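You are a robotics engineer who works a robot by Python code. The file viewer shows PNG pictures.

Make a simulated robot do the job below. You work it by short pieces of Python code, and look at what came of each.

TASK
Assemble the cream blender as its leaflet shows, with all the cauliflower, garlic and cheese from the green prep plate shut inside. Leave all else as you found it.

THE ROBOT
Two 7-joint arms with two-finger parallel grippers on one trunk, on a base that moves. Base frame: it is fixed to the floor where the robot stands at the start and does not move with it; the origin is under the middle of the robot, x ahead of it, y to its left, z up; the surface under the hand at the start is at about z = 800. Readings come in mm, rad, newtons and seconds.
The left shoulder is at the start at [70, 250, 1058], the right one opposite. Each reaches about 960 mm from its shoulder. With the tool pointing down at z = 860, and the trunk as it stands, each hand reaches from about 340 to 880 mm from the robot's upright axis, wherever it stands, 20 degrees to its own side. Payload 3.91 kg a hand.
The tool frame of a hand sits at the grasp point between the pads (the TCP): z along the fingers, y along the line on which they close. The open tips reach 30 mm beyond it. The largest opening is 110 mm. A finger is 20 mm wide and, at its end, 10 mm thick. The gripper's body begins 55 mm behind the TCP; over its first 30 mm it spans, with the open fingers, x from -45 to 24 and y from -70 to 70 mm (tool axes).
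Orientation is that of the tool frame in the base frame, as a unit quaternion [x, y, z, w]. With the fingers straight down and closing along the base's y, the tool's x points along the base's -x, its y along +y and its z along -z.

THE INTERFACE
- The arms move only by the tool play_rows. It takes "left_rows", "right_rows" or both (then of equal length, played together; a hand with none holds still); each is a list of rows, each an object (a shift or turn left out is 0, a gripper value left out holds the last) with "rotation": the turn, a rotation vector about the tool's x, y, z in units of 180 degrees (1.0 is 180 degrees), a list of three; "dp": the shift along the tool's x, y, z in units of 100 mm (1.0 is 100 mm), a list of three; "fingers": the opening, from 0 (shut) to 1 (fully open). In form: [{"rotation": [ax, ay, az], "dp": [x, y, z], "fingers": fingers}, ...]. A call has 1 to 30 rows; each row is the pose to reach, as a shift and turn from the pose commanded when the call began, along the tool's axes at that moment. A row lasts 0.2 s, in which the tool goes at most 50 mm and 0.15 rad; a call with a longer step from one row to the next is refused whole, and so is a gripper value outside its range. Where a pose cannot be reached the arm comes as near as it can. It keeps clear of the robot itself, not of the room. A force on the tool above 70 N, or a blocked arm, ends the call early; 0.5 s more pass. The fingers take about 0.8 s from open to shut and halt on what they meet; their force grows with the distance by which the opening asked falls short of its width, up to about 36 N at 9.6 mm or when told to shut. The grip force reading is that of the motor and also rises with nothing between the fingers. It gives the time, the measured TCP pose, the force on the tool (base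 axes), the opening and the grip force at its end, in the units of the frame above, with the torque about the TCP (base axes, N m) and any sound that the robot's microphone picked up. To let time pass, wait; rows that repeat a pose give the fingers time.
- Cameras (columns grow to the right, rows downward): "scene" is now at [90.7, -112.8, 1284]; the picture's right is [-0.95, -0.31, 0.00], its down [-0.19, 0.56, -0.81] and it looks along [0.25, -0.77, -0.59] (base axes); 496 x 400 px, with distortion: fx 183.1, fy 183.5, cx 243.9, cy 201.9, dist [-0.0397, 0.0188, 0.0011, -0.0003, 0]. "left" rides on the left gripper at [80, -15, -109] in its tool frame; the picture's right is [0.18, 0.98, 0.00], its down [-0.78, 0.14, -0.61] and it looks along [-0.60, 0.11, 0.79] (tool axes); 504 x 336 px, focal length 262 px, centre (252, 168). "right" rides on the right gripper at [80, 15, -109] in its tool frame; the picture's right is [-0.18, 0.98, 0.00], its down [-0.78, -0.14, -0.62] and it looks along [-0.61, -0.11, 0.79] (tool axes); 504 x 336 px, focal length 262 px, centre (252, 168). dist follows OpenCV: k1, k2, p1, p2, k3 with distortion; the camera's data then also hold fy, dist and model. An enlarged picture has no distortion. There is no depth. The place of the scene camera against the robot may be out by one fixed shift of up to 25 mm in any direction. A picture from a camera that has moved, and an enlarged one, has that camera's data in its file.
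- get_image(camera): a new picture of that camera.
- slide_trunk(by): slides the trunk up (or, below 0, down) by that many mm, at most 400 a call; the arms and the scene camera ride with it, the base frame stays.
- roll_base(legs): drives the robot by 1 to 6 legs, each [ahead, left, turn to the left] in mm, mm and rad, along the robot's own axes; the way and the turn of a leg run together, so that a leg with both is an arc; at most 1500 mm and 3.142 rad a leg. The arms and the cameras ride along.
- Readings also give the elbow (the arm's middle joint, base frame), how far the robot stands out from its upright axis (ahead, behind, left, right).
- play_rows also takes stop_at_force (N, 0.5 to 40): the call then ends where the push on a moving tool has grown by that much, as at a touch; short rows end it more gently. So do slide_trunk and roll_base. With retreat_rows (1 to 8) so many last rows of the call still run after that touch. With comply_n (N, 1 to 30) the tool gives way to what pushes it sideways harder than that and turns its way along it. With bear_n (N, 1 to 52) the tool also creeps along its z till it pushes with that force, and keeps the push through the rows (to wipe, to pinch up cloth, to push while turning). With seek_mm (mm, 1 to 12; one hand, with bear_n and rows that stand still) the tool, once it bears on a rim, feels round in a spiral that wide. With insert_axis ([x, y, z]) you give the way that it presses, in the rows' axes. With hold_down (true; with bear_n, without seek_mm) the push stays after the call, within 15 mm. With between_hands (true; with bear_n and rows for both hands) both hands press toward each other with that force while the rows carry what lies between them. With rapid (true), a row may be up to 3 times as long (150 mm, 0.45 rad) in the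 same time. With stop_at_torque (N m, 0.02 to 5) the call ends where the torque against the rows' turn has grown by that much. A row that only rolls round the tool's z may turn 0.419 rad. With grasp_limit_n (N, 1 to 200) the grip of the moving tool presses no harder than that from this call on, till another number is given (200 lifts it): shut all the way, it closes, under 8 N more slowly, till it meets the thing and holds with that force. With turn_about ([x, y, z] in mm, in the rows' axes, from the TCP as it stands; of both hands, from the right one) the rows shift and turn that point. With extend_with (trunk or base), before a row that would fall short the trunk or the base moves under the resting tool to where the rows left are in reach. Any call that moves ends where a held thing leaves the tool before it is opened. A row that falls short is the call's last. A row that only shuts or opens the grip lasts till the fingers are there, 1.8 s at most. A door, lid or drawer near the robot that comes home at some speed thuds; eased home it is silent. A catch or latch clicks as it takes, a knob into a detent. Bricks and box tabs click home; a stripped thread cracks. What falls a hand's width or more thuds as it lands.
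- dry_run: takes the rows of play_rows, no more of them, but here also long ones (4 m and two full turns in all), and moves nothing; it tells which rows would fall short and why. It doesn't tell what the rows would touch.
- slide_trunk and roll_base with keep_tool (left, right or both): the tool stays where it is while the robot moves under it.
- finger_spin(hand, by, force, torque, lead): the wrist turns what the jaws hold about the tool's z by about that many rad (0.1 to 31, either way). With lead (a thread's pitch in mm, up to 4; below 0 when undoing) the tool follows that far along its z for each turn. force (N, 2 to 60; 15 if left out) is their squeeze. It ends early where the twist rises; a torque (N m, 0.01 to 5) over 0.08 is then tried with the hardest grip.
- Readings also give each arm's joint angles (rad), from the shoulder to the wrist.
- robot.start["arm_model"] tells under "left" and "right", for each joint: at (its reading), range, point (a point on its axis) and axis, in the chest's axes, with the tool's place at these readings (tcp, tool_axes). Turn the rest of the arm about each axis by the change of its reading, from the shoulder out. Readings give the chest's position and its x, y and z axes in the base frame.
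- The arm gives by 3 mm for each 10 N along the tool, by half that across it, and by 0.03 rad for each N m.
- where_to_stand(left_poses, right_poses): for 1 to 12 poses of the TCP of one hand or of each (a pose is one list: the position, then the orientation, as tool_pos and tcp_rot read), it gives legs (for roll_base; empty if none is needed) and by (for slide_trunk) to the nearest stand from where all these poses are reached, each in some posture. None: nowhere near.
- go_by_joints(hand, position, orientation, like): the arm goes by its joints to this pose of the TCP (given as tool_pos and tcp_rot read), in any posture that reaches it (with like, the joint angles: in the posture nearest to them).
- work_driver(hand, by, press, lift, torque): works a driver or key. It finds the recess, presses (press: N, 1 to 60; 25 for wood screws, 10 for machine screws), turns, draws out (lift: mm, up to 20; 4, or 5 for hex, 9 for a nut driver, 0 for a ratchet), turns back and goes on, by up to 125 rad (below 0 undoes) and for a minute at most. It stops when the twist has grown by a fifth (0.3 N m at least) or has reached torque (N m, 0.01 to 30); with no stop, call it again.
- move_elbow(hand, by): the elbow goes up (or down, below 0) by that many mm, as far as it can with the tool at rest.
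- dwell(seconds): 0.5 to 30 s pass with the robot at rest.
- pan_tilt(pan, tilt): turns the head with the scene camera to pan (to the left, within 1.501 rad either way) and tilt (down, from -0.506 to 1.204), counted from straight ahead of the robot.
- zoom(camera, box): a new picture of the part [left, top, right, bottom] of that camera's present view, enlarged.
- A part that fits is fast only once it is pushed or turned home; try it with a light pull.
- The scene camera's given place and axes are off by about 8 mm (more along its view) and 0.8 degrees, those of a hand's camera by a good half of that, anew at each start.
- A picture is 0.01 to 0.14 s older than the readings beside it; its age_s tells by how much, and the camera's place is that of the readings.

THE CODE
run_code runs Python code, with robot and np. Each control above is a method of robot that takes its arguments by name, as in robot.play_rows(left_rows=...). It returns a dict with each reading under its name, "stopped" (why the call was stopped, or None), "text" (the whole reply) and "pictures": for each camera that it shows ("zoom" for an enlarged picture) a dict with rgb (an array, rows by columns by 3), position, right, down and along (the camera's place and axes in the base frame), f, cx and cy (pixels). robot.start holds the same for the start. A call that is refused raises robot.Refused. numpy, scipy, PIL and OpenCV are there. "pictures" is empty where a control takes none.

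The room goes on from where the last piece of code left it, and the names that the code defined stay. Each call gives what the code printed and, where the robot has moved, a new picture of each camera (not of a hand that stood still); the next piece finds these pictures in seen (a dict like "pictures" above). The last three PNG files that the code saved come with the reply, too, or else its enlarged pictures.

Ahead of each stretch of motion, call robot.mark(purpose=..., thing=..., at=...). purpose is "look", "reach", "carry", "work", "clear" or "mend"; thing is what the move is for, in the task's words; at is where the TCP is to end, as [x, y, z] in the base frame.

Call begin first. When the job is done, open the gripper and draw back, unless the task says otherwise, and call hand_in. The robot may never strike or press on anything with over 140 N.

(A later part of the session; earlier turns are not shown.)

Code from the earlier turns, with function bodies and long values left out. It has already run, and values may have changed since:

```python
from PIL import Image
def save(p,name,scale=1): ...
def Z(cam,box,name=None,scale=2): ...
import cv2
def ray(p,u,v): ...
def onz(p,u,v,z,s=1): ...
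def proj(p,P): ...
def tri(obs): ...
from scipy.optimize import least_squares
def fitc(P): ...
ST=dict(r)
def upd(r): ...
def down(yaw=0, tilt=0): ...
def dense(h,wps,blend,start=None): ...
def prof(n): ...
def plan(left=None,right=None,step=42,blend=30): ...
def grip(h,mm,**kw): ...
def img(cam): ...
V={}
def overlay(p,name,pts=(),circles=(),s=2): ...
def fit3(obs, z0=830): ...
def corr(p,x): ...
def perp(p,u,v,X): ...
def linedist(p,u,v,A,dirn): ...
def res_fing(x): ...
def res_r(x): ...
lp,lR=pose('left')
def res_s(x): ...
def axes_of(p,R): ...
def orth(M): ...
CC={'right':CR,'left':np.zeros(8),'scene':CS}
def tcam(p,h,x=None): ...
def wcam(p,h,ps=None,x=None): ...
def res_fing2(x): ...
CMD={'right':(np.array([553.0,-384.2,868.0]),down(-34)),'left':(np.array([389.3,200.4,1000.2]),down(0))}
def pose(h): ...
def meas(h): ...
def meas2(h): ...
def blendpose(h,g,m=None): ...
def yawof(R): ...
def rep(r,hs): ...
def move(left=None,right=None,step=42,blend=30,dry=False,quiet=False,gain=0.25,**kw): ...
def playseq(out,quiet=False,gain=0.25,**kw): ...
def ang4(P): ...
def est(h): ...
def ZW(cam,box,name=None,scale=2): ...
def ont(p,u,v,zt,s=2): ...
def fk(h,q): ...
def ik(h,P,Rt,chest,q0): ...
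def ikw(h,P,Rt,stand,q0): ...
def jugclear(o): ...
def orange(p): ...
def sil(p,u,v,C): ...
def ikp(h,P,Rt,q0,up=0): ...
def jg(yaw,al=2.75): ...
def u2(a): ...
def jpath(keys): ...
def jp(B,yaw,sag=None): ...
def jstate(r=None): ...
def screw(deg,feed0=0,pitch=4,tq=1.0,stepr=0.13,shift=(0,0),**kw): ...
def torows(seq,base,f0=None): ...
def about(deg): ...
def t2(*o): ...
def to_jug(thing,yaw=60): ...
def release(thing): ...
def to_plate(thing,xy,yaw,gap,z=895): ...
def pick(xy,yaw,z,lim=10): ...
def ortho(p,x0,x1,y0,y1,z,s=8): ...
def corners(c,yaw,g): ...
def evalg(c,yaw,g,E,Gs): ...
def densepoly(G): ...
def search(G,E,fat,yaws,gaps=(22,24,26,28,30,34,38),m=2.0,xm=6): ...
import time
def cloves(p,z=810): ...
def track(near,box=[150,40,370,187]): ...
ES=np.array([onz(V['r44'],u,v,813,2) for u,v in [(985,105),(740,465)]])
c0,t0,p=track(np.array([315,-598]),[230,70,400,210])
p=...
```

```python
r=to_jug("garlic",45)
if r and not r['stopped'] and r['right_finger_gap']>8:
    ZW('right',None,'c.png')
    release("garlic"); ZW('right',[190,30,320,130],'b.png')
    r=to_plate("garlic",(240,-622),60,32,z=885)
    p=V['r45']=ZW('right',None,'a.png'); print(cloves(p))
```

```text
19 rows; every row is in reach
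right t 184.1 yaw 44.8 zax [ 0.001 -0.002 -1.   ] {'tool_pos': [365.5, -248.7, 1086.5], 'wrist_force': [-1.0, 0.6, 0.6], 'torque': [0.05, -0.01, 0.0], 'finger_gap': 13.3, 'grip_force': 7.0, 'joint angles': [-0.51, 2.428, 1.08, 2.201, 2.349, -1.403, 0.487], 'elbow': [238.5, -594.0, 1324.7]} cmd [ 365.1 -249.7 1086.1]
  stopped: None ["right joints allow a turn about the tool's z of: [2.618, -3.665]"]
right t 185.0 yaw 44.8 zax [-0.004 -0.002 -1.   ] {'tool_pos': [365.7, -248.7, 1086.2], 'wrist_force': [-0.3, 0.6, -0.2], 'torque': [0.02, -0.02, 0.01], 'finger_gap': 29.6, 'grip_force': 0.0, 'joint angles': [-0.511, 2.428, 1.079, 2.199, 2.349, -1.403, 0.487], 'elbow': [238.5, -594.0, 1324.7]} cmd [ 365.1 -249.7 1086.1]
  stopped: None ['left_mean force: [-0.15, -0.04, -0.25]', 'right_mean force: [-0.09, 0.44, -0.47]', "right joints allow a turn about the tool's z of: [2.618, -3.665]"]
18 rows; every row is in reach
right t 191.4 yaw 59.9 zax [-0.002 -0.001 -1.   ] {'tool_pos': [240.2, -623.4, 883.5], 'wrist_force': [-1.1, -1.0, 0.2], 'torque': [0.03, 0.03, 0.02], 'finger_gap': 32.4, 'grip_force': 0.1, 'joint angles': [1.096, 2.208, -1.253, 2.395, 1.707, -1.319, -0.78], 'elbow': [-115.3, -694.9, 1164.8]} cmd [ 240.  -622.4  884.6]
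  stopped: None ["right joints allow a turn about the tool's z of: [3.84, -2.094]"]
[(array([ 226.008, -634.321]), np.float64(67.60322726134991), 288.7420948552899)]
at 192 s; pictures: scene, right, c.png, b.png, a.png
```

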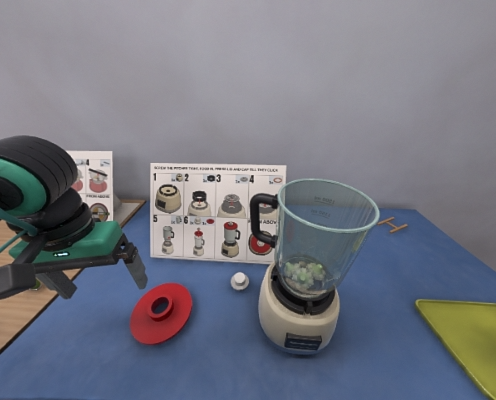

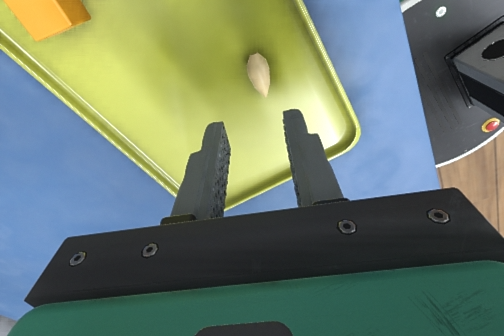

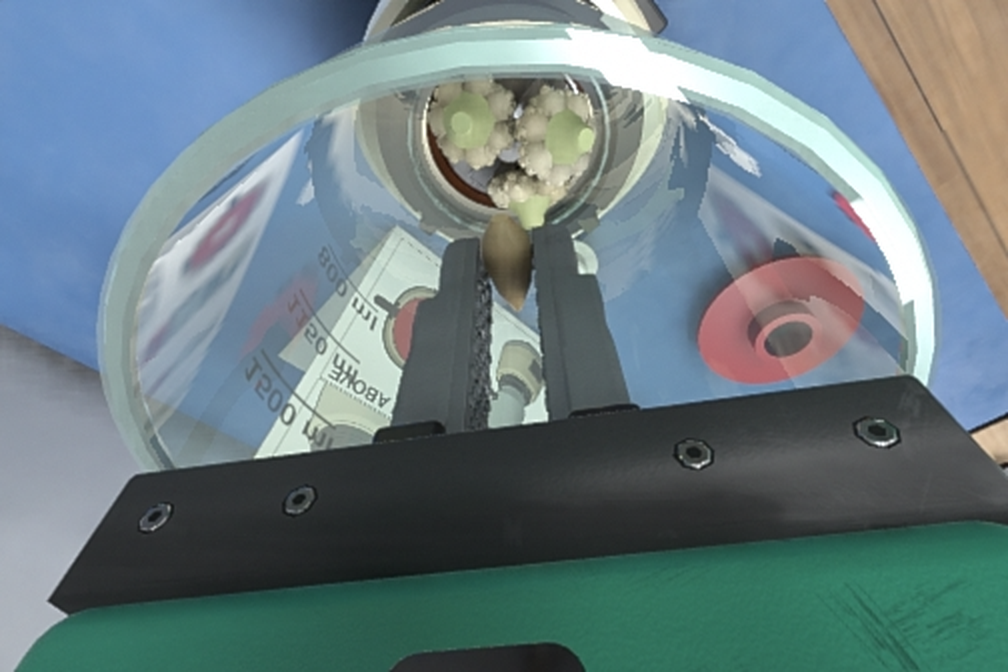

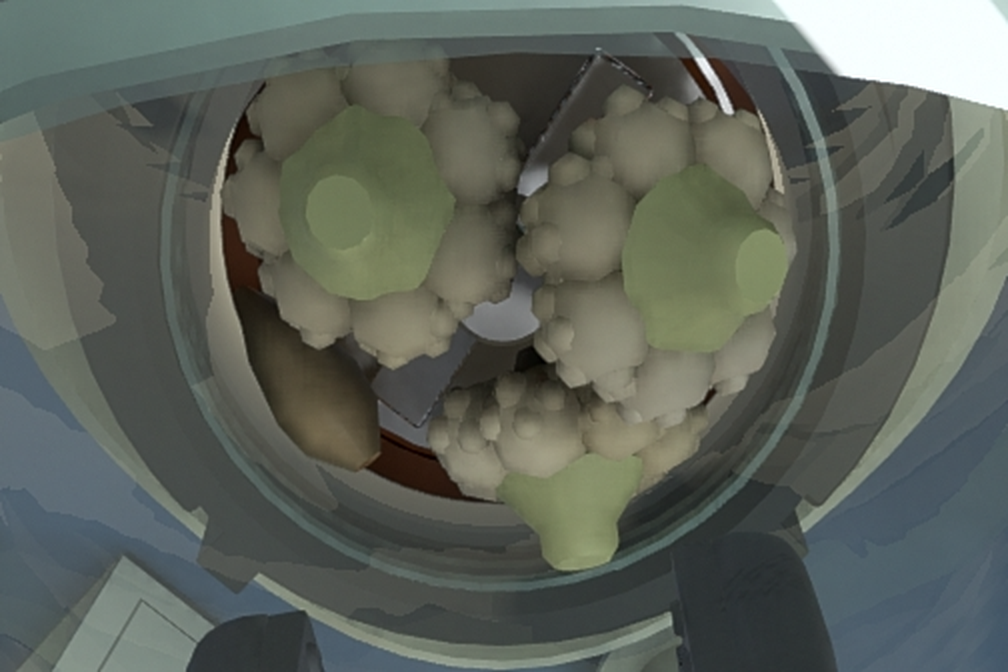

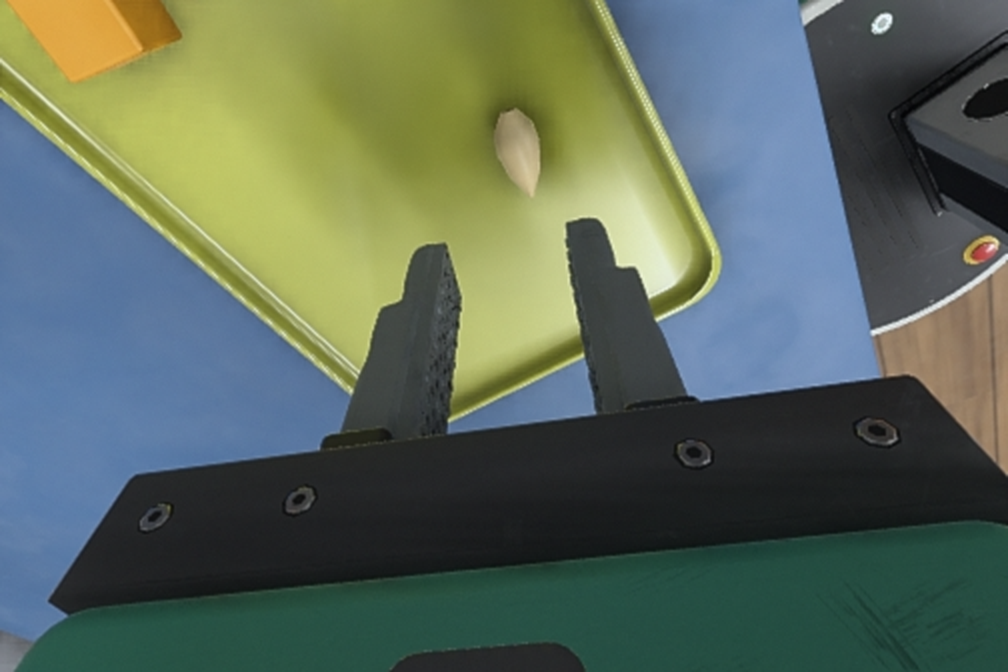

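```python
ch=np.array([onz(V['r45'],u,v,827,2)[:2] for u,v in [(74,83),(145,52)]]); d=ch[0]-ch[1]; d/=np.linalg.norm(d); CH=ch.mean(0)+12.5*np.array([d[1],-d[0]]); CHY=np.degrees(np.arctan2(d[1],d[0]))+90; print('cheese',CH,CHY)
c1,t1,p=track(np.array([226,-634])); print(c1)
ax=u2(c1[1]); moved=abs((c1[0]-[226,-634.3])@ax); c=c1[0]-ax*(3+min(moved,4)*0.8)
move(right=[((*c,858),down(c1[1])),((*c,836.3),None)],step=24,blend=6,quiet=True)
r=grip('right',0,grasp_limit_n=7)
save(Z('right',[170,60,350,180]),'c.png',2)
if 10<r['right_finger_gap']<18:
    r=to_jug("garlic",65)
    if r and not r['stopped'] and r['right_finger_gap']>8:
        release("garlic"); Z('right',[190,30,320,130],'b.png')
        r=to_plate("cheese",CH.tolist(),CHY,46,z=890)
        p=V['r46']=ZW('right',None,'a.png')
```

```text
cheese [ 291.289 -744.195] 67.85761501160866
(array([ 223.187, -639.542]), np.float64(65.9422842693955), 318.8057693601586)
right t 198.1 yaw 65.8 zax [-0.     0.004 -1.   ] {'tool_pos': [220.4, -645.6, 835.5], 'wrist_force': [0.9, -0.8, 1.0], 'torque': [0.03, -0.01, -0.03], 'finger_gap': 12.6, 'grip_force': 7.8, 'joint angles': [1.079, 2.236, -1.436, 2.365, 1.602, -1.175, -0.953], 'elbow': [-121.8, -689.8, 1165.9]} cmd [ 220.4 -645.1  836.1]
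  stopped: None ['left_mean force: [-0.24, 0.11, -0.03]', 'right_mean force: [-0.03, 0.02, 0.0]', "right joints allow a turn about the tool's z of: [3.84, -1.92]"]
19 rows; every row is in reach
right t 202.5 yaw 64.9 zax [ 0.004 -0.002 -1.   ] {'tool_pos': [363.9, -250.2, 1086.5], 'wrist_force': [-0.3, 0.8, -0.7], 'torque': [0.01, -0.02, -0.03], 'finger_gap': 12.6, 'grip_force': 8.1, 'joint angles': [-0.515, 2.419, 1.089, 2.211, 2.34, -1.405, 0.145], 'elbow': [236.6, -600.5, 1325.8]} cmd [ 364.7 -250.  1086.1]
  stopped: None ["right joints allow a turn about the tool's z of: [2.967, -3.316]"]
right t 203.6 yaw 64.9 zax [ 0.003 -0.001 -1.   ] {'tool_pos': [364.0, -250.4, 1086.2], 'wrist_force': [0.1, 0.0, -0.1], 'torque': [0.01, -0.03, 0.01], 'finger_gap': 29.3, 'grip_force': 0.0, 'joint angles': [-0.515, 2.419, 1.089, 2.211, 2.34, -1.405, 0.143], 'elbow': [236.6, -600.5, 1325.8]} cmd [ 364.7 -250.  1086.1]
  stopped: None ['left_mean force: [0.12, -0.01, -0.01]', 'right_mean force: [-0.19, -0.05, -0.16]', "right joints allow a turn about the tool's z of: [2.967, -3.316]"]
20 rows; every row is in reach
right t 208.7 yaw 67.8 zax [-0.001  0.004 -1.   ] {'tool_pos': [288.7, -745.4, 890.0], 'wrist_force': [-0.1, 0.3, -1.0], 'torque': [-0.02, 0.01, 0.03], 'finger_gap': 45.0, 'grip_force': 0.1, 'joint angles': [0.981, 2.11, -1.199, 2.0, 1.78, -1.318, -1.216], 'elbow': [-70.9, -714.7, 1168.6]} cmd [ 290.6 -744.5  890. ]
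  stopped: None ["right joints allow a turn about the tool's z of: [4.887, -1.745]"]
at 209 s; pictures: scene, right, c.png, b.png, a.png
```

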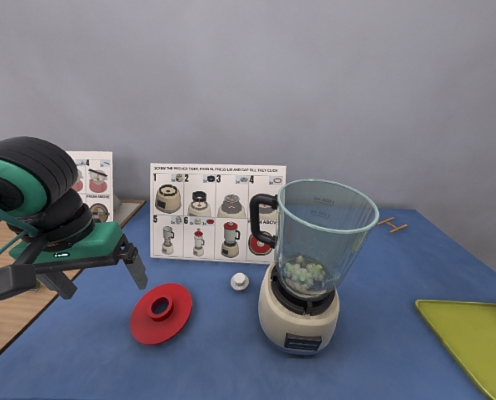

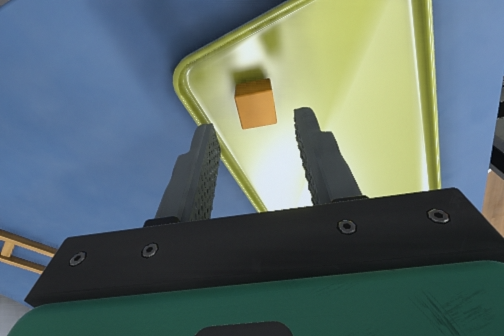

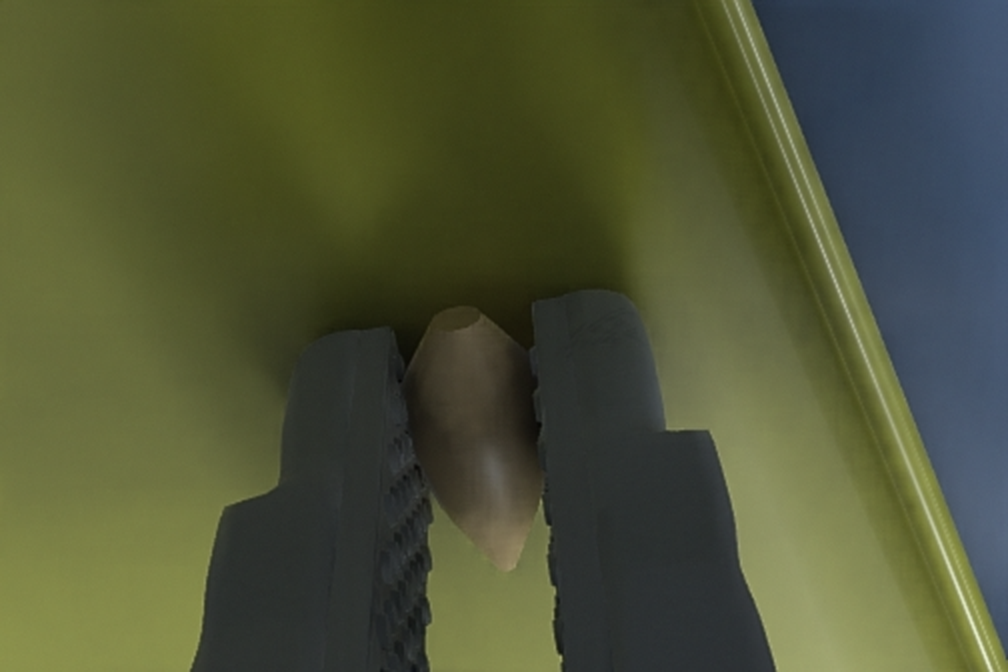

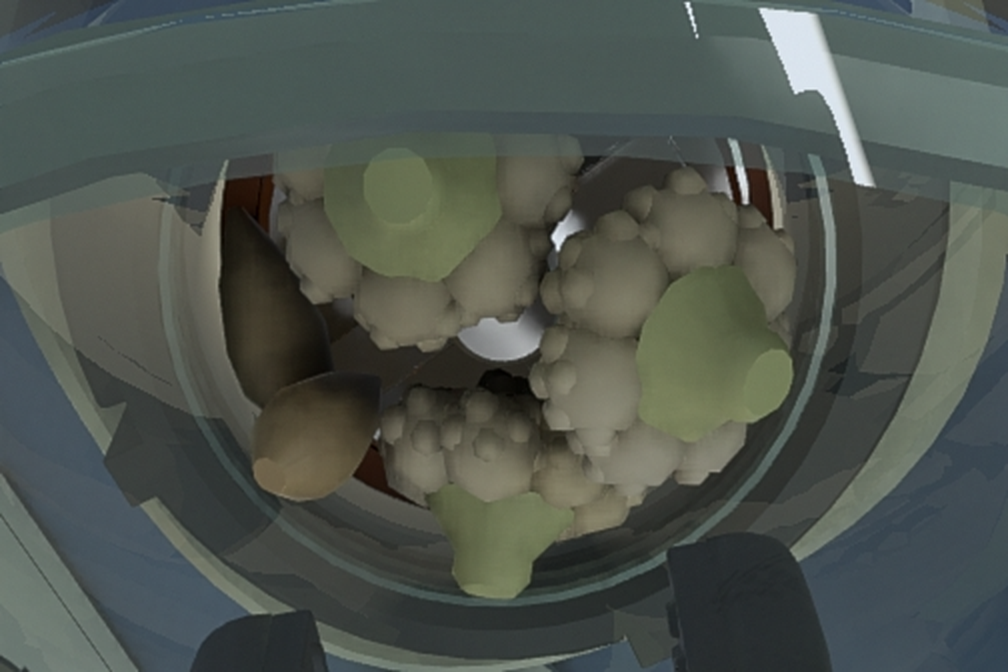

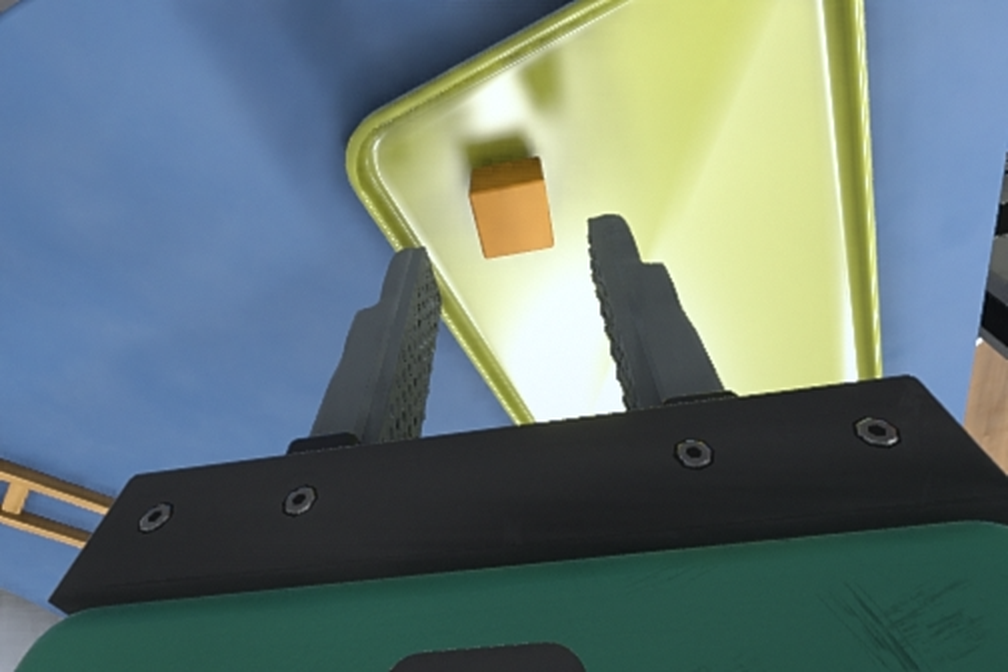

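```python
p=V['r46'];CMD['right']=p['pose']
Q=np.array([onz(p,u,v,828,2)[:2] for u,v in [(470,193),(545,179),(553,246),(486,259)]]); c=Q.mean(0); print(Q,c)
move(right=[((*c,866),down(68),39),((*c,842),None)],step=24,blend=6,quiet=True)
r=grip('right',0,grasp_limit_n=9)
if 18<r['right_finger_gap']<30:
    r=to_jug("cheese",65)
    if r and not r['stopped'] and r['right_finger_gap']>15:
        release("cheese"); Z('right',[190,30,320,130],'b.png')
V['l47_lid']=ZW('left',[100,0,310,140],'a.png')
V['l47_f1']=Z('left',[70,80,220,180]); V['l47_f2']=Z('left',[300,115,450,215])
ims=[]
for k in('l47_f1','l47_f2'):
    overlay(tcam(V[k],'left'),'t.png',[(x,y,30) for x in(-9.77,9.77) for y in(-56.3,56.3)]); ims.append(np.array(Image.open('t.png'))[:450])
import os; os.remove('t.png')
Image.fromarray(np.vstack(ims)).save('c.png')
```

```text
[[ 296.983 -758.801]
 [ 273.349 -749.332]
 [ 283.316 -726.228]
 [ 306.56  -734.893]] [ 290.052 -742.314]
right t 212.3 yaw 68.1 zax [-0.001  0.004 -1.   ] {'tool_pos': [290.2, -741.8, 842.4], 'wrist_force': [-0.2, -0.5, 0.9], 'torque': [0.03, 0.02, 0.01], 'finger_gap': 25.1, 'grip_force': 8.9, 'joint angles': [0.955, 2.075, -1.293, 2.009, 1.724, -1.204, -1.19], 'elbow': [-59.9, -723.3, 1161.5]} cmd [ 290.1 -742.2  842. ]
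  stopped: None ['left_mean force: [0.1, 0.27, -0.13]', 'right_mean force: [0.16, 0.01, 0.34]', "right joints allow a turn about the tool's z of: [4.189, -1.745]"]
20 rows; every row is in reach
right t 217.2 yaw 65.1 zax [-0.001 -0.006 -1.   ] {'tool_pos': [366.2, -247.2, 1086.1], 'wrist_force': [0.4, -1.6, 0.4], 'torque': [-0.01, 0.01, 0.01], 'finger_gap': 25.0, 'grip_force': 8.6, 'joint angles': [-0.532, 2.426, 1.101, 2.197, 2.339, -1.415, 0.143], 'elbow': [242.9, -593.6, 1322.8]} cmd [ 365.3 -249.3 1086. ]
  stopped: None ["right joints allow a turn about the tool's z of: [2.967, -3.316]"]
right t 217.9 yaw 65.1 zax [-0.003 -0.007 -1.   ] {'tool_pos': [366.3, -247.5, 1085.8], 'wrist_force': [0.5, 1.2, -0.2], 'torque': [0.03, 0.01, -0.02], 'finger_gap': 40.8, 'grip_force': 0.0, 'joint angles': [-0.532, 2.426, 1.1, 2.197, 2.339, -1.415, 0.143], 'elbow': [242.9, -593.6, 1322.8]} cmd [ 365.3 -249.3 1086. ]
  stopped: None ['left_mean force: [0.28, 0.18, -0.27]', 'right_mean force: [0.03, 0.02, 0.05]', "right joints allow a turn about the tool's z of: [2.967, -3.316]"]
at 218 s; pictures: scene, right, b.png, a.png, c.png
```

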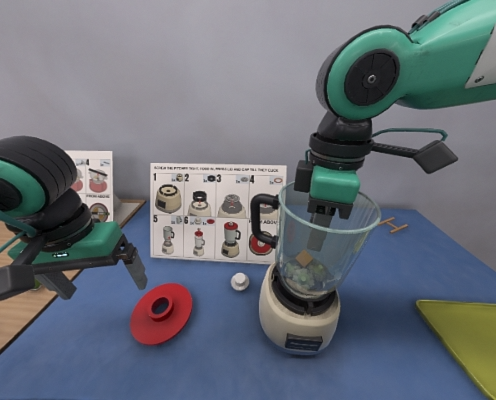

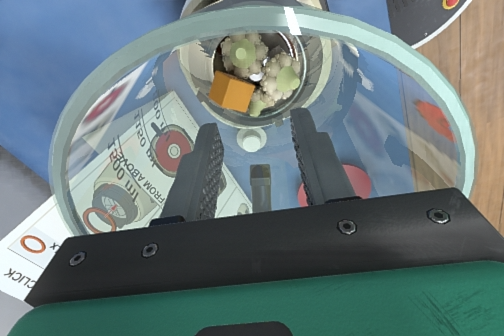

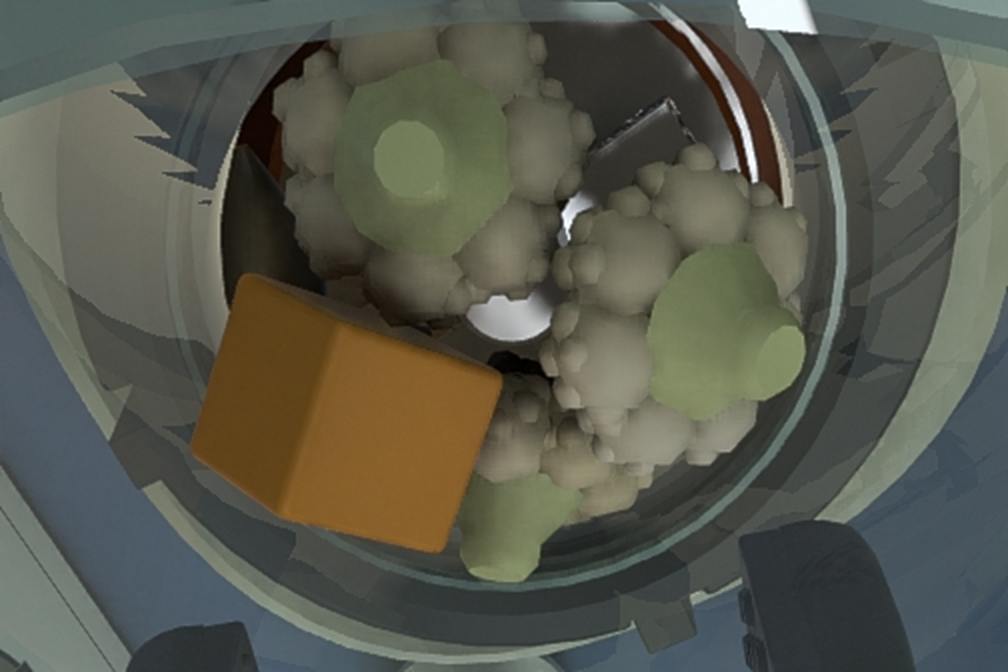

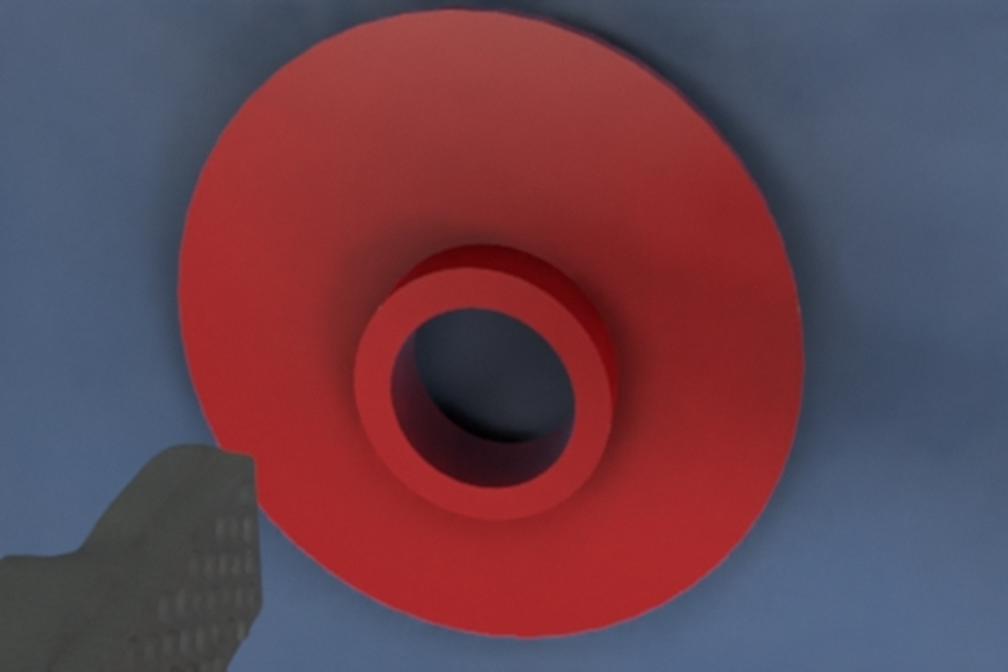

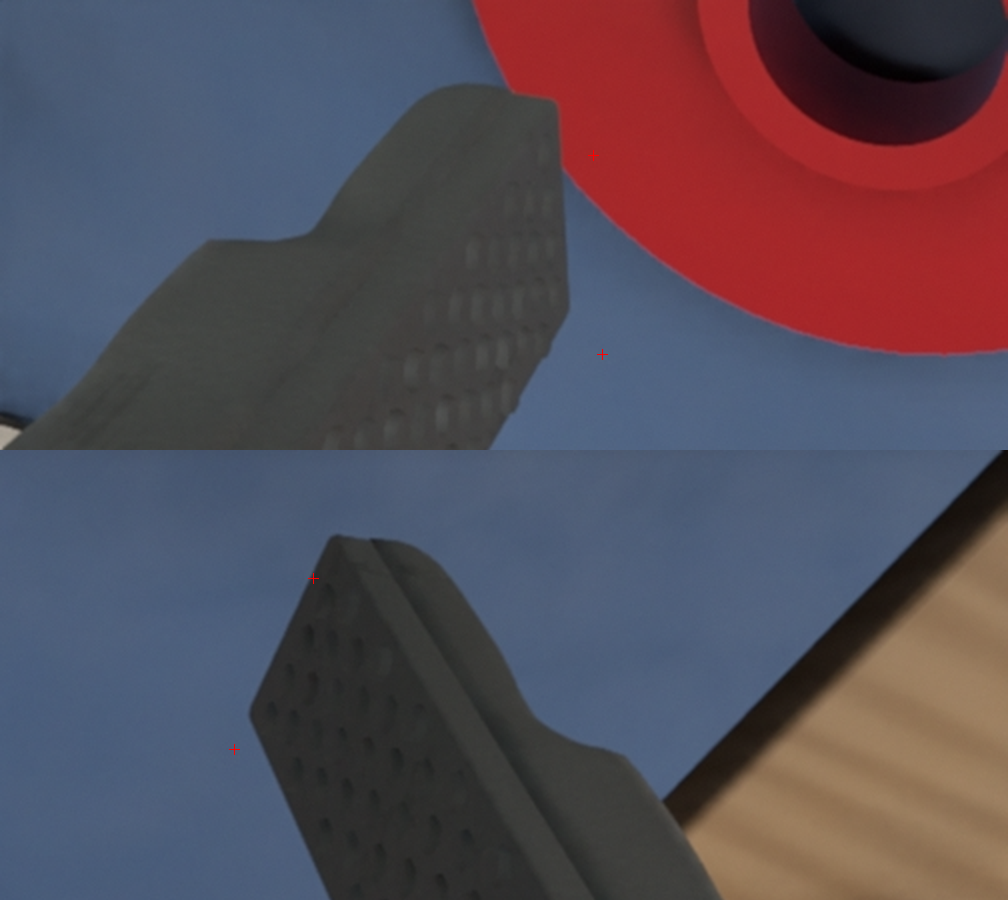

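```python
def res_l(x):
    A_,B_=tcam(V['l47_f1'],'left',x),tcam(V['l47_f2'],'left',x); g=56.3;w=9.77;o=[]
    for p,u,v,X in[(A_,558,99,(w,-g,30)),(A_,571,309,(-w,-g,30)),(B_,333,82,(w,g,30)),(B_,248,264,(-w,g,30))]: o+=list(perp(p,u/2,v/2,np.array(X))/0.4)
    return np.r_[o,x[:3]/3.5,x[3:6]/0.3]
s=least_squares(res_l,np.zeros(6)); CC['left']=s.x; print(s.x,s.fun[:12])
L1=wcam(V['l47_lid'],'left',V['l47_lid']['pose']); L0=wcam(V['l2_lid'],'left',(np.array([388.8,200.8,1000.4]),lR))
top1=[(354,385),(372,320),(420,278),(475,267),(550,291),(600,350),(612,410),(585,480),(500,520),(425,500),(372,447)]
top0=[(293,160),(315,85),(400,39),(500,62),(590,140),(639,260),(615,355),(530,396),(420,358),(335,275)]
in1=[(391,390),(412,332),(478,307),(545,337),(576,405),(552,465),(495,488),(425,460)]
in0=[(344,180),(370,115),(435,95),(530,135),(593,255),(570,328),(505,351),(400,300)]
fl1=[(178,290),(205,160),(290,58),(380,18),(460,10),(600,42),(720,135),(785,250),(804,370),(770,505),(660,605),(520,638),(380,603),(265,515),(200,405)]
fl0=[(77,10),(100,150),(180,300),(300,440),(440,530),(560,568),(730,555),(840,480),(900,370),(915,250),(890,110),(842,5)]
print('boss top',fit3([(L1,top1),(L0,top0)]),'hole',fit3([(L1,in1),(L0,in0)]),'flange',fit3([(L1,fl1),(L0,fl0)]))
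for zz in (812,816,820): print(zz,fitc([onz(L1,u,v,zz,2) for u,v in fl1]),fitc([onz(L1,u,v,zz+20,2) for u,v in top1]))
V['s47']=ZW('scene',[120,265,260,355],'b.png')
V['l47_cap']=ZW('left',[0,55,90,120],'a.png')
```

```text
[ 0.611  2.939  6.004  0.079  0.009 -0.025] [ 0.118  0.26   0.138 -0.15  -0.003 -0.094 -0.308 -0.191 -0.048  0.15  -0.012  0.099]
boss top (array([396.178,  63.424, 836.479,  27.781]), 0.42) hole (array([396.136,  63.404, 836.708,  20.011]), 0.2) flange (array([396.276,  63.198, 817.169,  70.83 ]), 0.37)
812 (array([398.512,  62.57 ]), np.float64(72.16), 0.28) (array([398.311,  62.852]), np.float64(28.41), 0.3)
816 (array([396.999,  62.998]), np.float64(71.17), 0.27) (array([396.69 ,  63.307]), np.float64(27.99), 0.3)
820 (array([395.485,  63.425]), np.float64(70.19), 0.27) (array([395.069,  63.761]), np.float64(27.58), 0.29)
at 218 s; pictures: b.png, a.png
```

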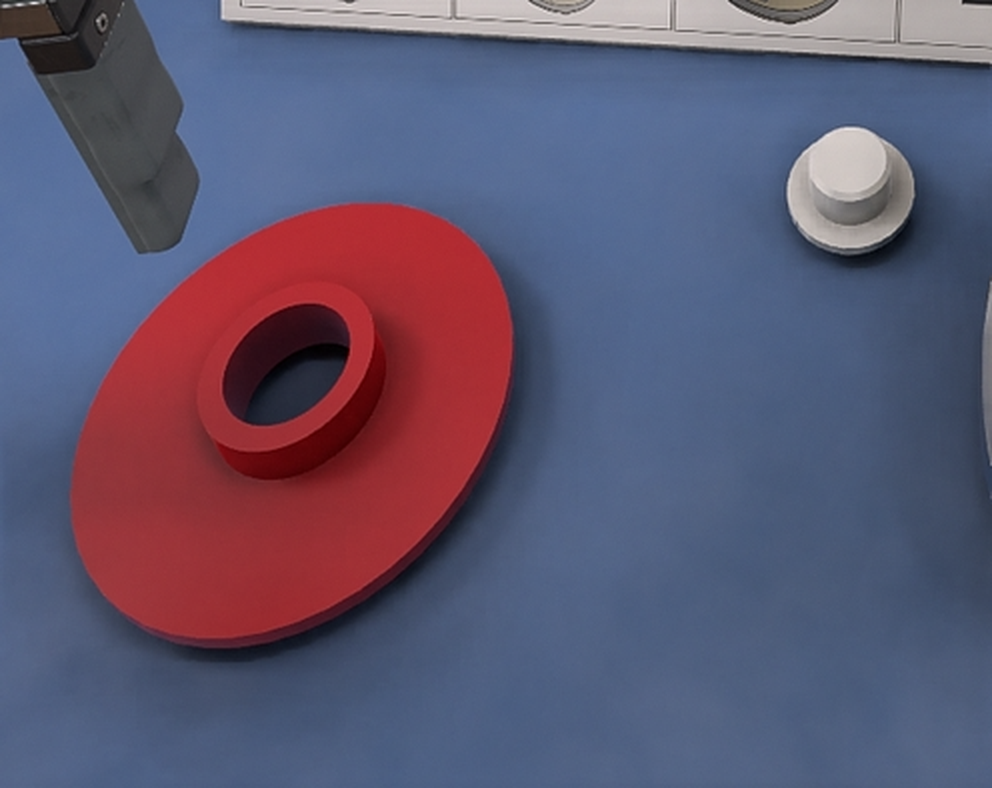

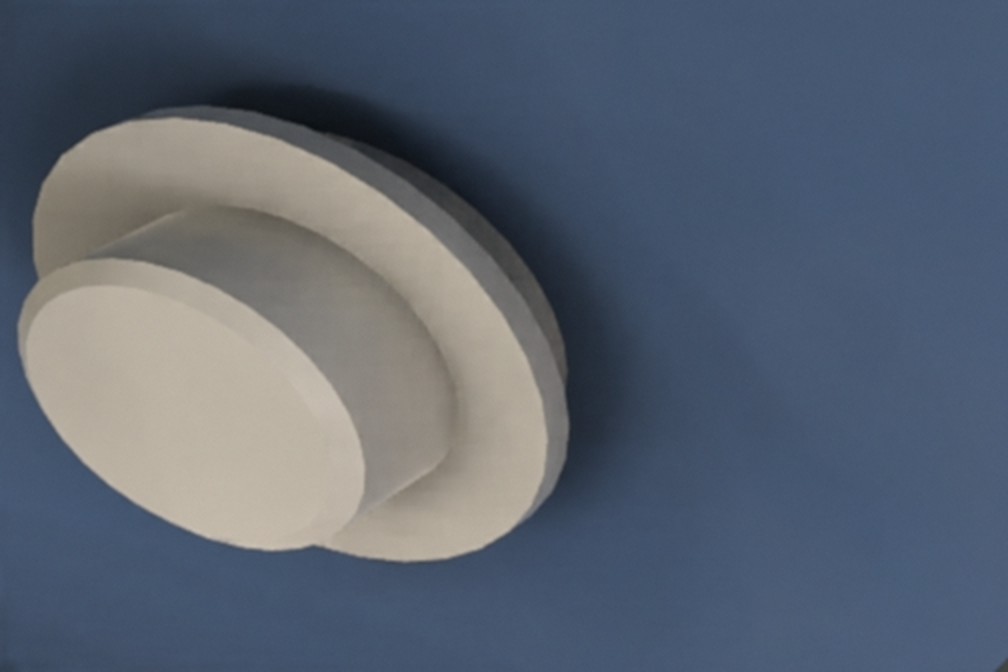

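```python
LC=V['l47_cap'];q=V['s47']
print('cap top',t2((LC,183,416),(q,850,160)))
cf=[(33,225),(60,160),(135,120),(240,124),(350,172),(460,272),(535,385),(547,460),(520,520),(450,558),(380,560)]
cfs=[(786,190),(800,155),(895,148),(915,190),(900,230),(850,250),(803,232)]
print('cap flange',fit3([(LC,cf),(q,cfs)],812))
kn=[(18,325),(45,275),(110,257),(210,283),(300,350),(355,430),(363,490),(335,535)]
print(fitc([onz(LC,u,v,830,2) for u,v in kn]))
pj=ZW('right',None)
for zz in (1000,1017): print('handle',onz(pj,260,166,zz),onz(pj,261,200,zz))
print('handle',t2((V['s32j'],190,300),(wcam(V['r34'],'right',V['r34']['pose']),542,400)))
for yw in (0,-30):
    move(left=[((396,63,848),down(yw)),((396,63,1000),None),((380,-60,1215),None),((365,-249,1215),down(yw-20)),((365,-249,1165),None)],dry=True)
ql=np.array(ST['left_joint angles'])
for up in (0,120,200):
    for P,R in [((396,63,848),down(-20)),((365,-249,1215),down(-40)),((457,-128,845),down(-90,28)),((365,-249,1225),down(-70,28))]:
        qq,e,o=ikp('left',P,R,ql,up); print(up,P,e,qq.round(2),o[3].round())
```

```text
cap top (array([ 454.146, -128.298,  835.768]), [0.6, 0.6])
cap flange (array([ 453.827, -128.278,  818.516,   25.083]), 0.79)
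(array([ 457.246, -131.965]), np.float64(16.27), 0.08)
handle [ 401.222 -189.845 1000.   ] [ 425.205 -152.991 1000.   ]
handle [ 394.294 -200.758 1017.   ] [ 416.164 -167.15  1017.   ]
handle (array([ 422.162, -163.902, 1032.505]), [10.3, 10.3])
21 rows; left hand would fall short: row 17, 18, 19, 20, 21 (row 17: the arm would meet the other arm; short by 29.0 mm and 0.052 rad; the last pose is in reach with the trunk moved by -200.0 mm; with extend_with the robot looks for a place from which the rows are in reach)
22 rows; left hand would fall short: row 18, 19, 20, 21, 22 (row 18: the arm would meet the other arm; short by 19.0 mm and 0.035 rad; the last pose is in reach with the trunk moved by -200.0 mm; with extend_with the robot looks for a place from which the rows are in reach)
0 (396, 63, 848) 0.0 [ 1.44  0.77 -1.48  2.27 -1.64  1.63 -2.05] [ 327.  426. 1016.]
0 (365, -249, 1215) 0.0 [ 2.12 -0.13 -1.19  1.38 -1.06  1.93 -2.18] [ 378.   94. 1266.]
0 (457, -128, 845) 25.8 [ 1.99  0.32 -2.15  2.06 -1.57  0.52 -2.98] [ 393.  273. 1200.]
0 (365, -249, 1225) 0.0 [ 2.04  0.05 -1.1   1.68 -1.27  1.54 -2.61] [ 395.  168. 1243.]
120 (396, 63, 848) 0.0 [ 1.25  0.76 -1.63  2.19 -1.92  1.49 -2.09] [ 316.  423. 1076.]
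120 (365, -249, 1215) 0.0 [ 1.92 -0.1  -1.28  1.62 -1.2   1.79 -2.08] [ 415.  107. 1316.]
120 (457, -128, 845) 9.1 [ 1.98  0.04 -2.53  1.93 -1.57  0.09 -2.98] [ 416.  169. 1317.]
120 (365, -249, 1225) 0.0 [ 1.84  0.08 -1.2   1.9  -1.47  1.45 -2.5 ] [ 426.  178. 1287.]
200 (396, 63, 848) 0.0 [ 1.13  0.74 -1.7   2.09 -2.08  1.38 -2.12] [ 309.  414. 1118.]
200 (365, -249, 1215) 0.0 [ 1.79 -0.09 -1.36  1.72 -1.32  1.72 -2.03] [ 431.  111. 1345.]
200 (457, -128, 845) 2.0 [ 1.78  0.03 -2.55  1.79 -1.68  0.1  -2.98] [ 437.  168. 1320.]
200 (365, -249, 1225) 0.0 [ 1.7   0.08 -1.29  2.   -1.63  1.4  -2.46] [ 438.  181. 1311.]
at 218 s; pictures: scene
```

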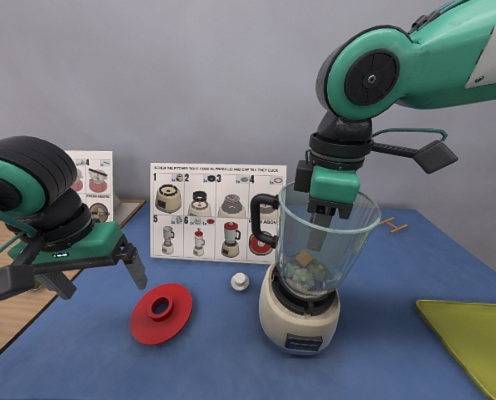

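```python
robot.mark(purpose="reach",thing="blender lid",at=[396.2,63.3,848.5])
blendpose('left',0.6,meas2('left'))
P=pose('right')[0]
r=move(right=[((P[0],P[1]-3,1195),None),((370,-400,1195),None),((400,-580,1130),down(30))],left=[((394,66,930),down(-18),78),((396.2,63.3,885),down(-20),78)],blend=25)
p=V['l48']=ZW('left',[120,0,390,200])
overlay(p,'a.png',[],[(396.2,63.3,836.5,27.8),(396.2,63.3,817,70.8)])
V['s48']=ZW('scene',[240,160,400,330],'b.png')
```

```text
left t 221.7 yaw -19.9 zax [ 0.  0. -1.] {'tool_pos': [396.0, 64.2, 886.1], 'wrist_force': [-0.1, 0.8, -0.3], 'torque': [0.0, 0.0, 0.0], 'finger_gap': 77.9, 'grip_force': 0.0, 'joint angles': [1.477, 0.777, -1.401, 2.265, -1.56, 1.693, -2.056], 'elbow': [325.8, 423.1, 1035.3]} cmd [396.2  63.5 885.3]
right t 221.7 yaw 30.2 zax [-0.003 -0.003 -1.   ] {'tool_pos': [399.5, -577.7, 1128.2], 'wrist_force': [-0.1, 0.5, 1.2], 'torque': [-0.01, 0.01, -0.01], 'finger_gap': 40.8, 'grip_force': 0.0, 'joint angles': [0.213, 2.002, 0.192, 1.913, 2.121, -1.794, -0.075], 'elbow': [66.2, -715.0, 1228.1]} cmd [ 399.9 -579.4 1129.6]
  stopped: None ["left joints allow a turn about the tool's z of: [0.873, -5.061]", "right joints allow a turn about the tool's z of: [3.491, -2.967]"]
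at 222 s; pictures: scene, right, left, a.png, b.png
```

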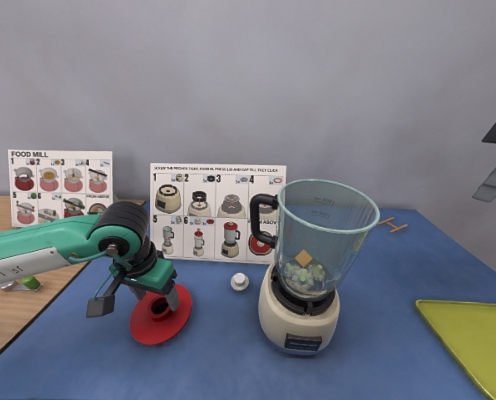

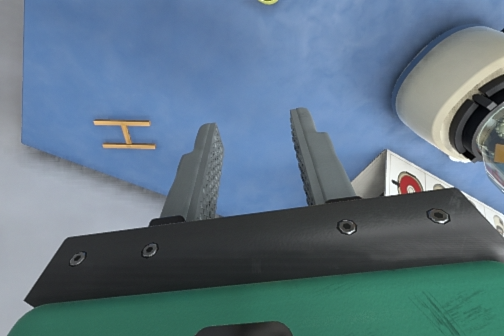

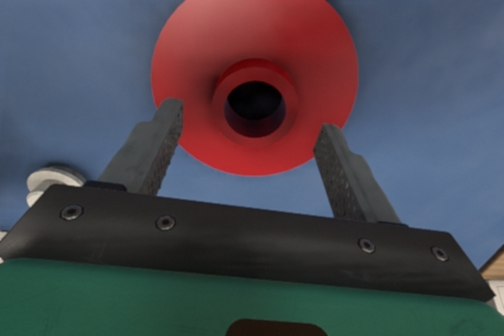

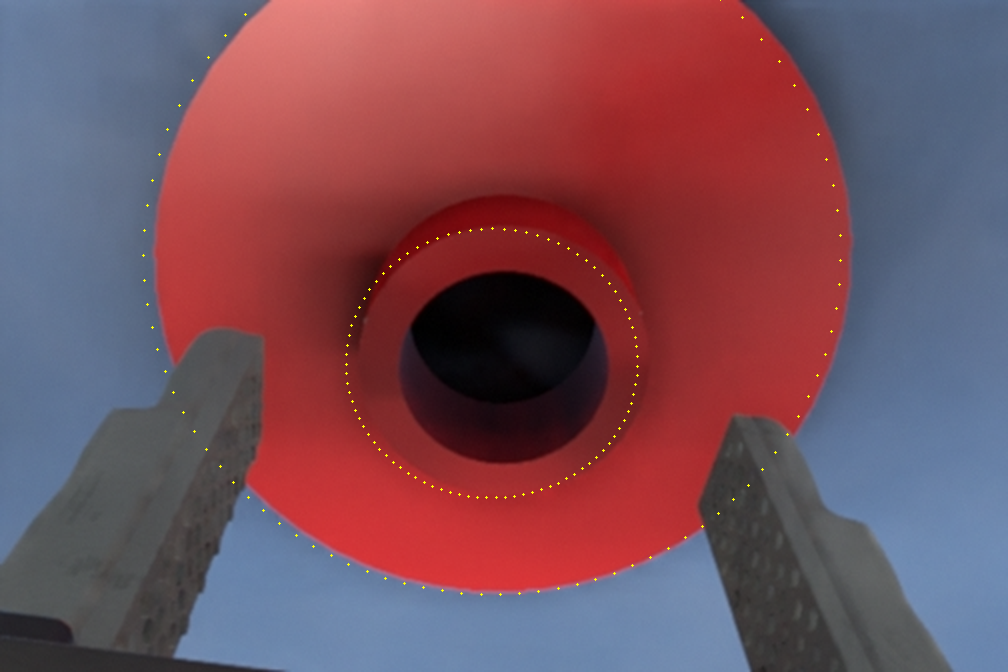

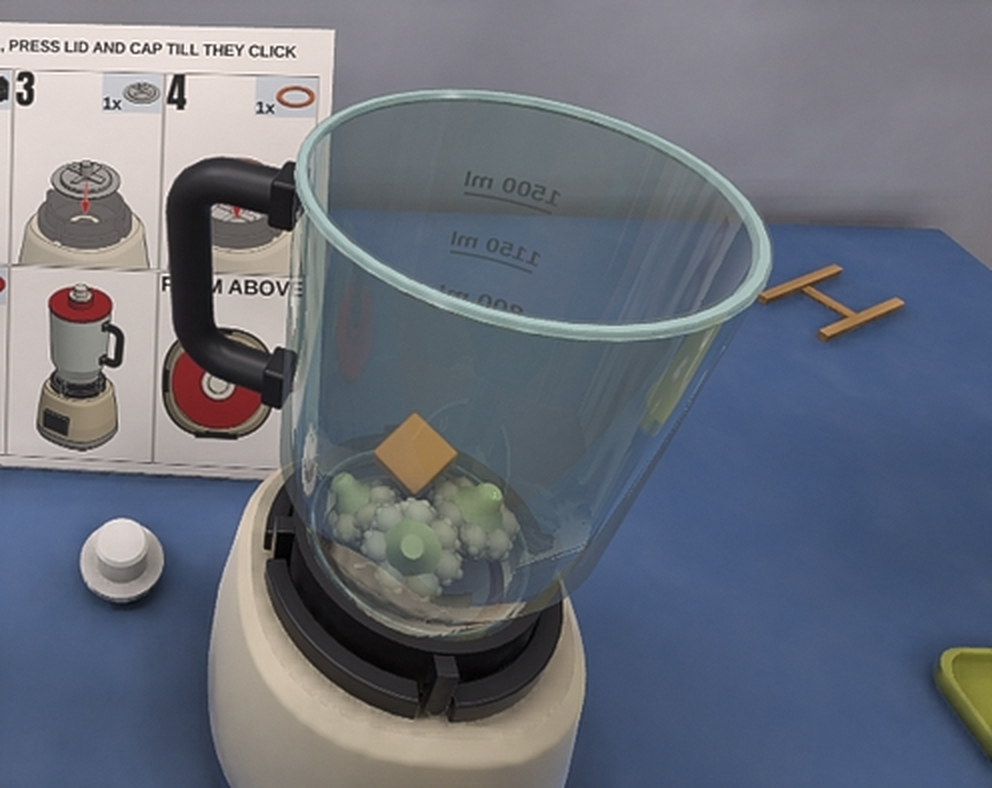

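```python
CMD['left']=p['pose']
c=fitc([onz(p,u,v,836.5,2) for u,v in [(400,368),(430,298),(505,271),(580,300),(608,365),(578,436),(503,464),(430,436)]]);print(c)
c=c[0]
r=move(left=[((*c,868),down(-20)),((*c,848.5),None)],step=16,blend=5)
r=grip('left',0,grasp_limit_n=200)
V['l49']=ZW('left',[120,0,390,200],'c.png')
w=[((*c,1000),None),((390,30,1190),down(-25)),((375,-130,1208),down(-32)),((365,-245,1205),down(-40)),((365,-249,1190),None)]
d=move(left=w,dry=True,blend=25)
if 'every row' in d['text'] and 50<r['left_finger_gap']<60:
    robot.mark(purpose="carry",thing="blender lid",at=[365,-249,1168])
    r=move(left=w,blend=25)
    V['l50']=ZW('left',None,'a.png')
    V['s50']=ZW('scene',[265,140,405,250],'b.png')
```

```text
(array([396.044,  65.635]), np.float64(19.99), 0.11)
left t 222.7 yaw -19.9 zax [ 0.  0. -1.] {'tool_pos': [396.0, 65.9, 849.0], 'wrist_force': [0.4, 0.2, -0.3], 'torque': [0.0, 0.02, -0.04], 'finger_gap': 77.9, 'grip_force': 0.0, 'joint angles': [1.41, 0.787, -1.445, 2.269, -1.653, 1.651, -2.07], 'elbow': [318.2, 429.8, 1015.0]} cmd [396.   65.7 848.6]
  stopped: None ["left joints allow a turn about the tool's z of: [0.873, -5.061]"]
left t 223.8 yaw -20.0 zax [ 0.  0. -1.] {'tool_pos': [396.0, 65.6, 849.5], 'wrist_force': [0.4, -0.8, 2.2], 'torque': [0.08, -0.07, -0.05], 'finger_gap': 53.7, 'grip_force': 35.8, 'joint angles': [1.41, 0.787, -1.445, 2.267, -1.651, 1.651, -2.072], 'elbow': [318.2, 429.8, 1015.0]} cmd [396.   65.7 848.6]
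  stopped: None ['left_mean force: [-0.3, -0.14, 0.61]', 'right_mean force: [-0.06, 0.03, -0.01]', "left joints allow a turn about the tool's z of: [0.873, -5.061]"]
17 rows; every row is in reach
left t 228.3 yaw -39.9 zax [ 0.  0. -1.] {'tool_pos': [367.6, -250.0, 1190.5], 'wrist_force': [-0.4, 0.2, -1.6], 'torque': [0.0, -0.03, -0.03], 'finger_gap': 53.7, 'grip_force': 36.3, 'joint angles': [2.279, -0.056, -1.445, 1.45, -0.873, 1.703, -2.285], 'elbow': [342.2, 120.1, 1318.9]} cmd [ 365.6 -249.2 1190.1]
  stopped: None ["left joints allow a turn about the tool's z of: [0.873, -5.934]"]
at 228 s; pictures: scene, left, c.png, a.png, b.png
```

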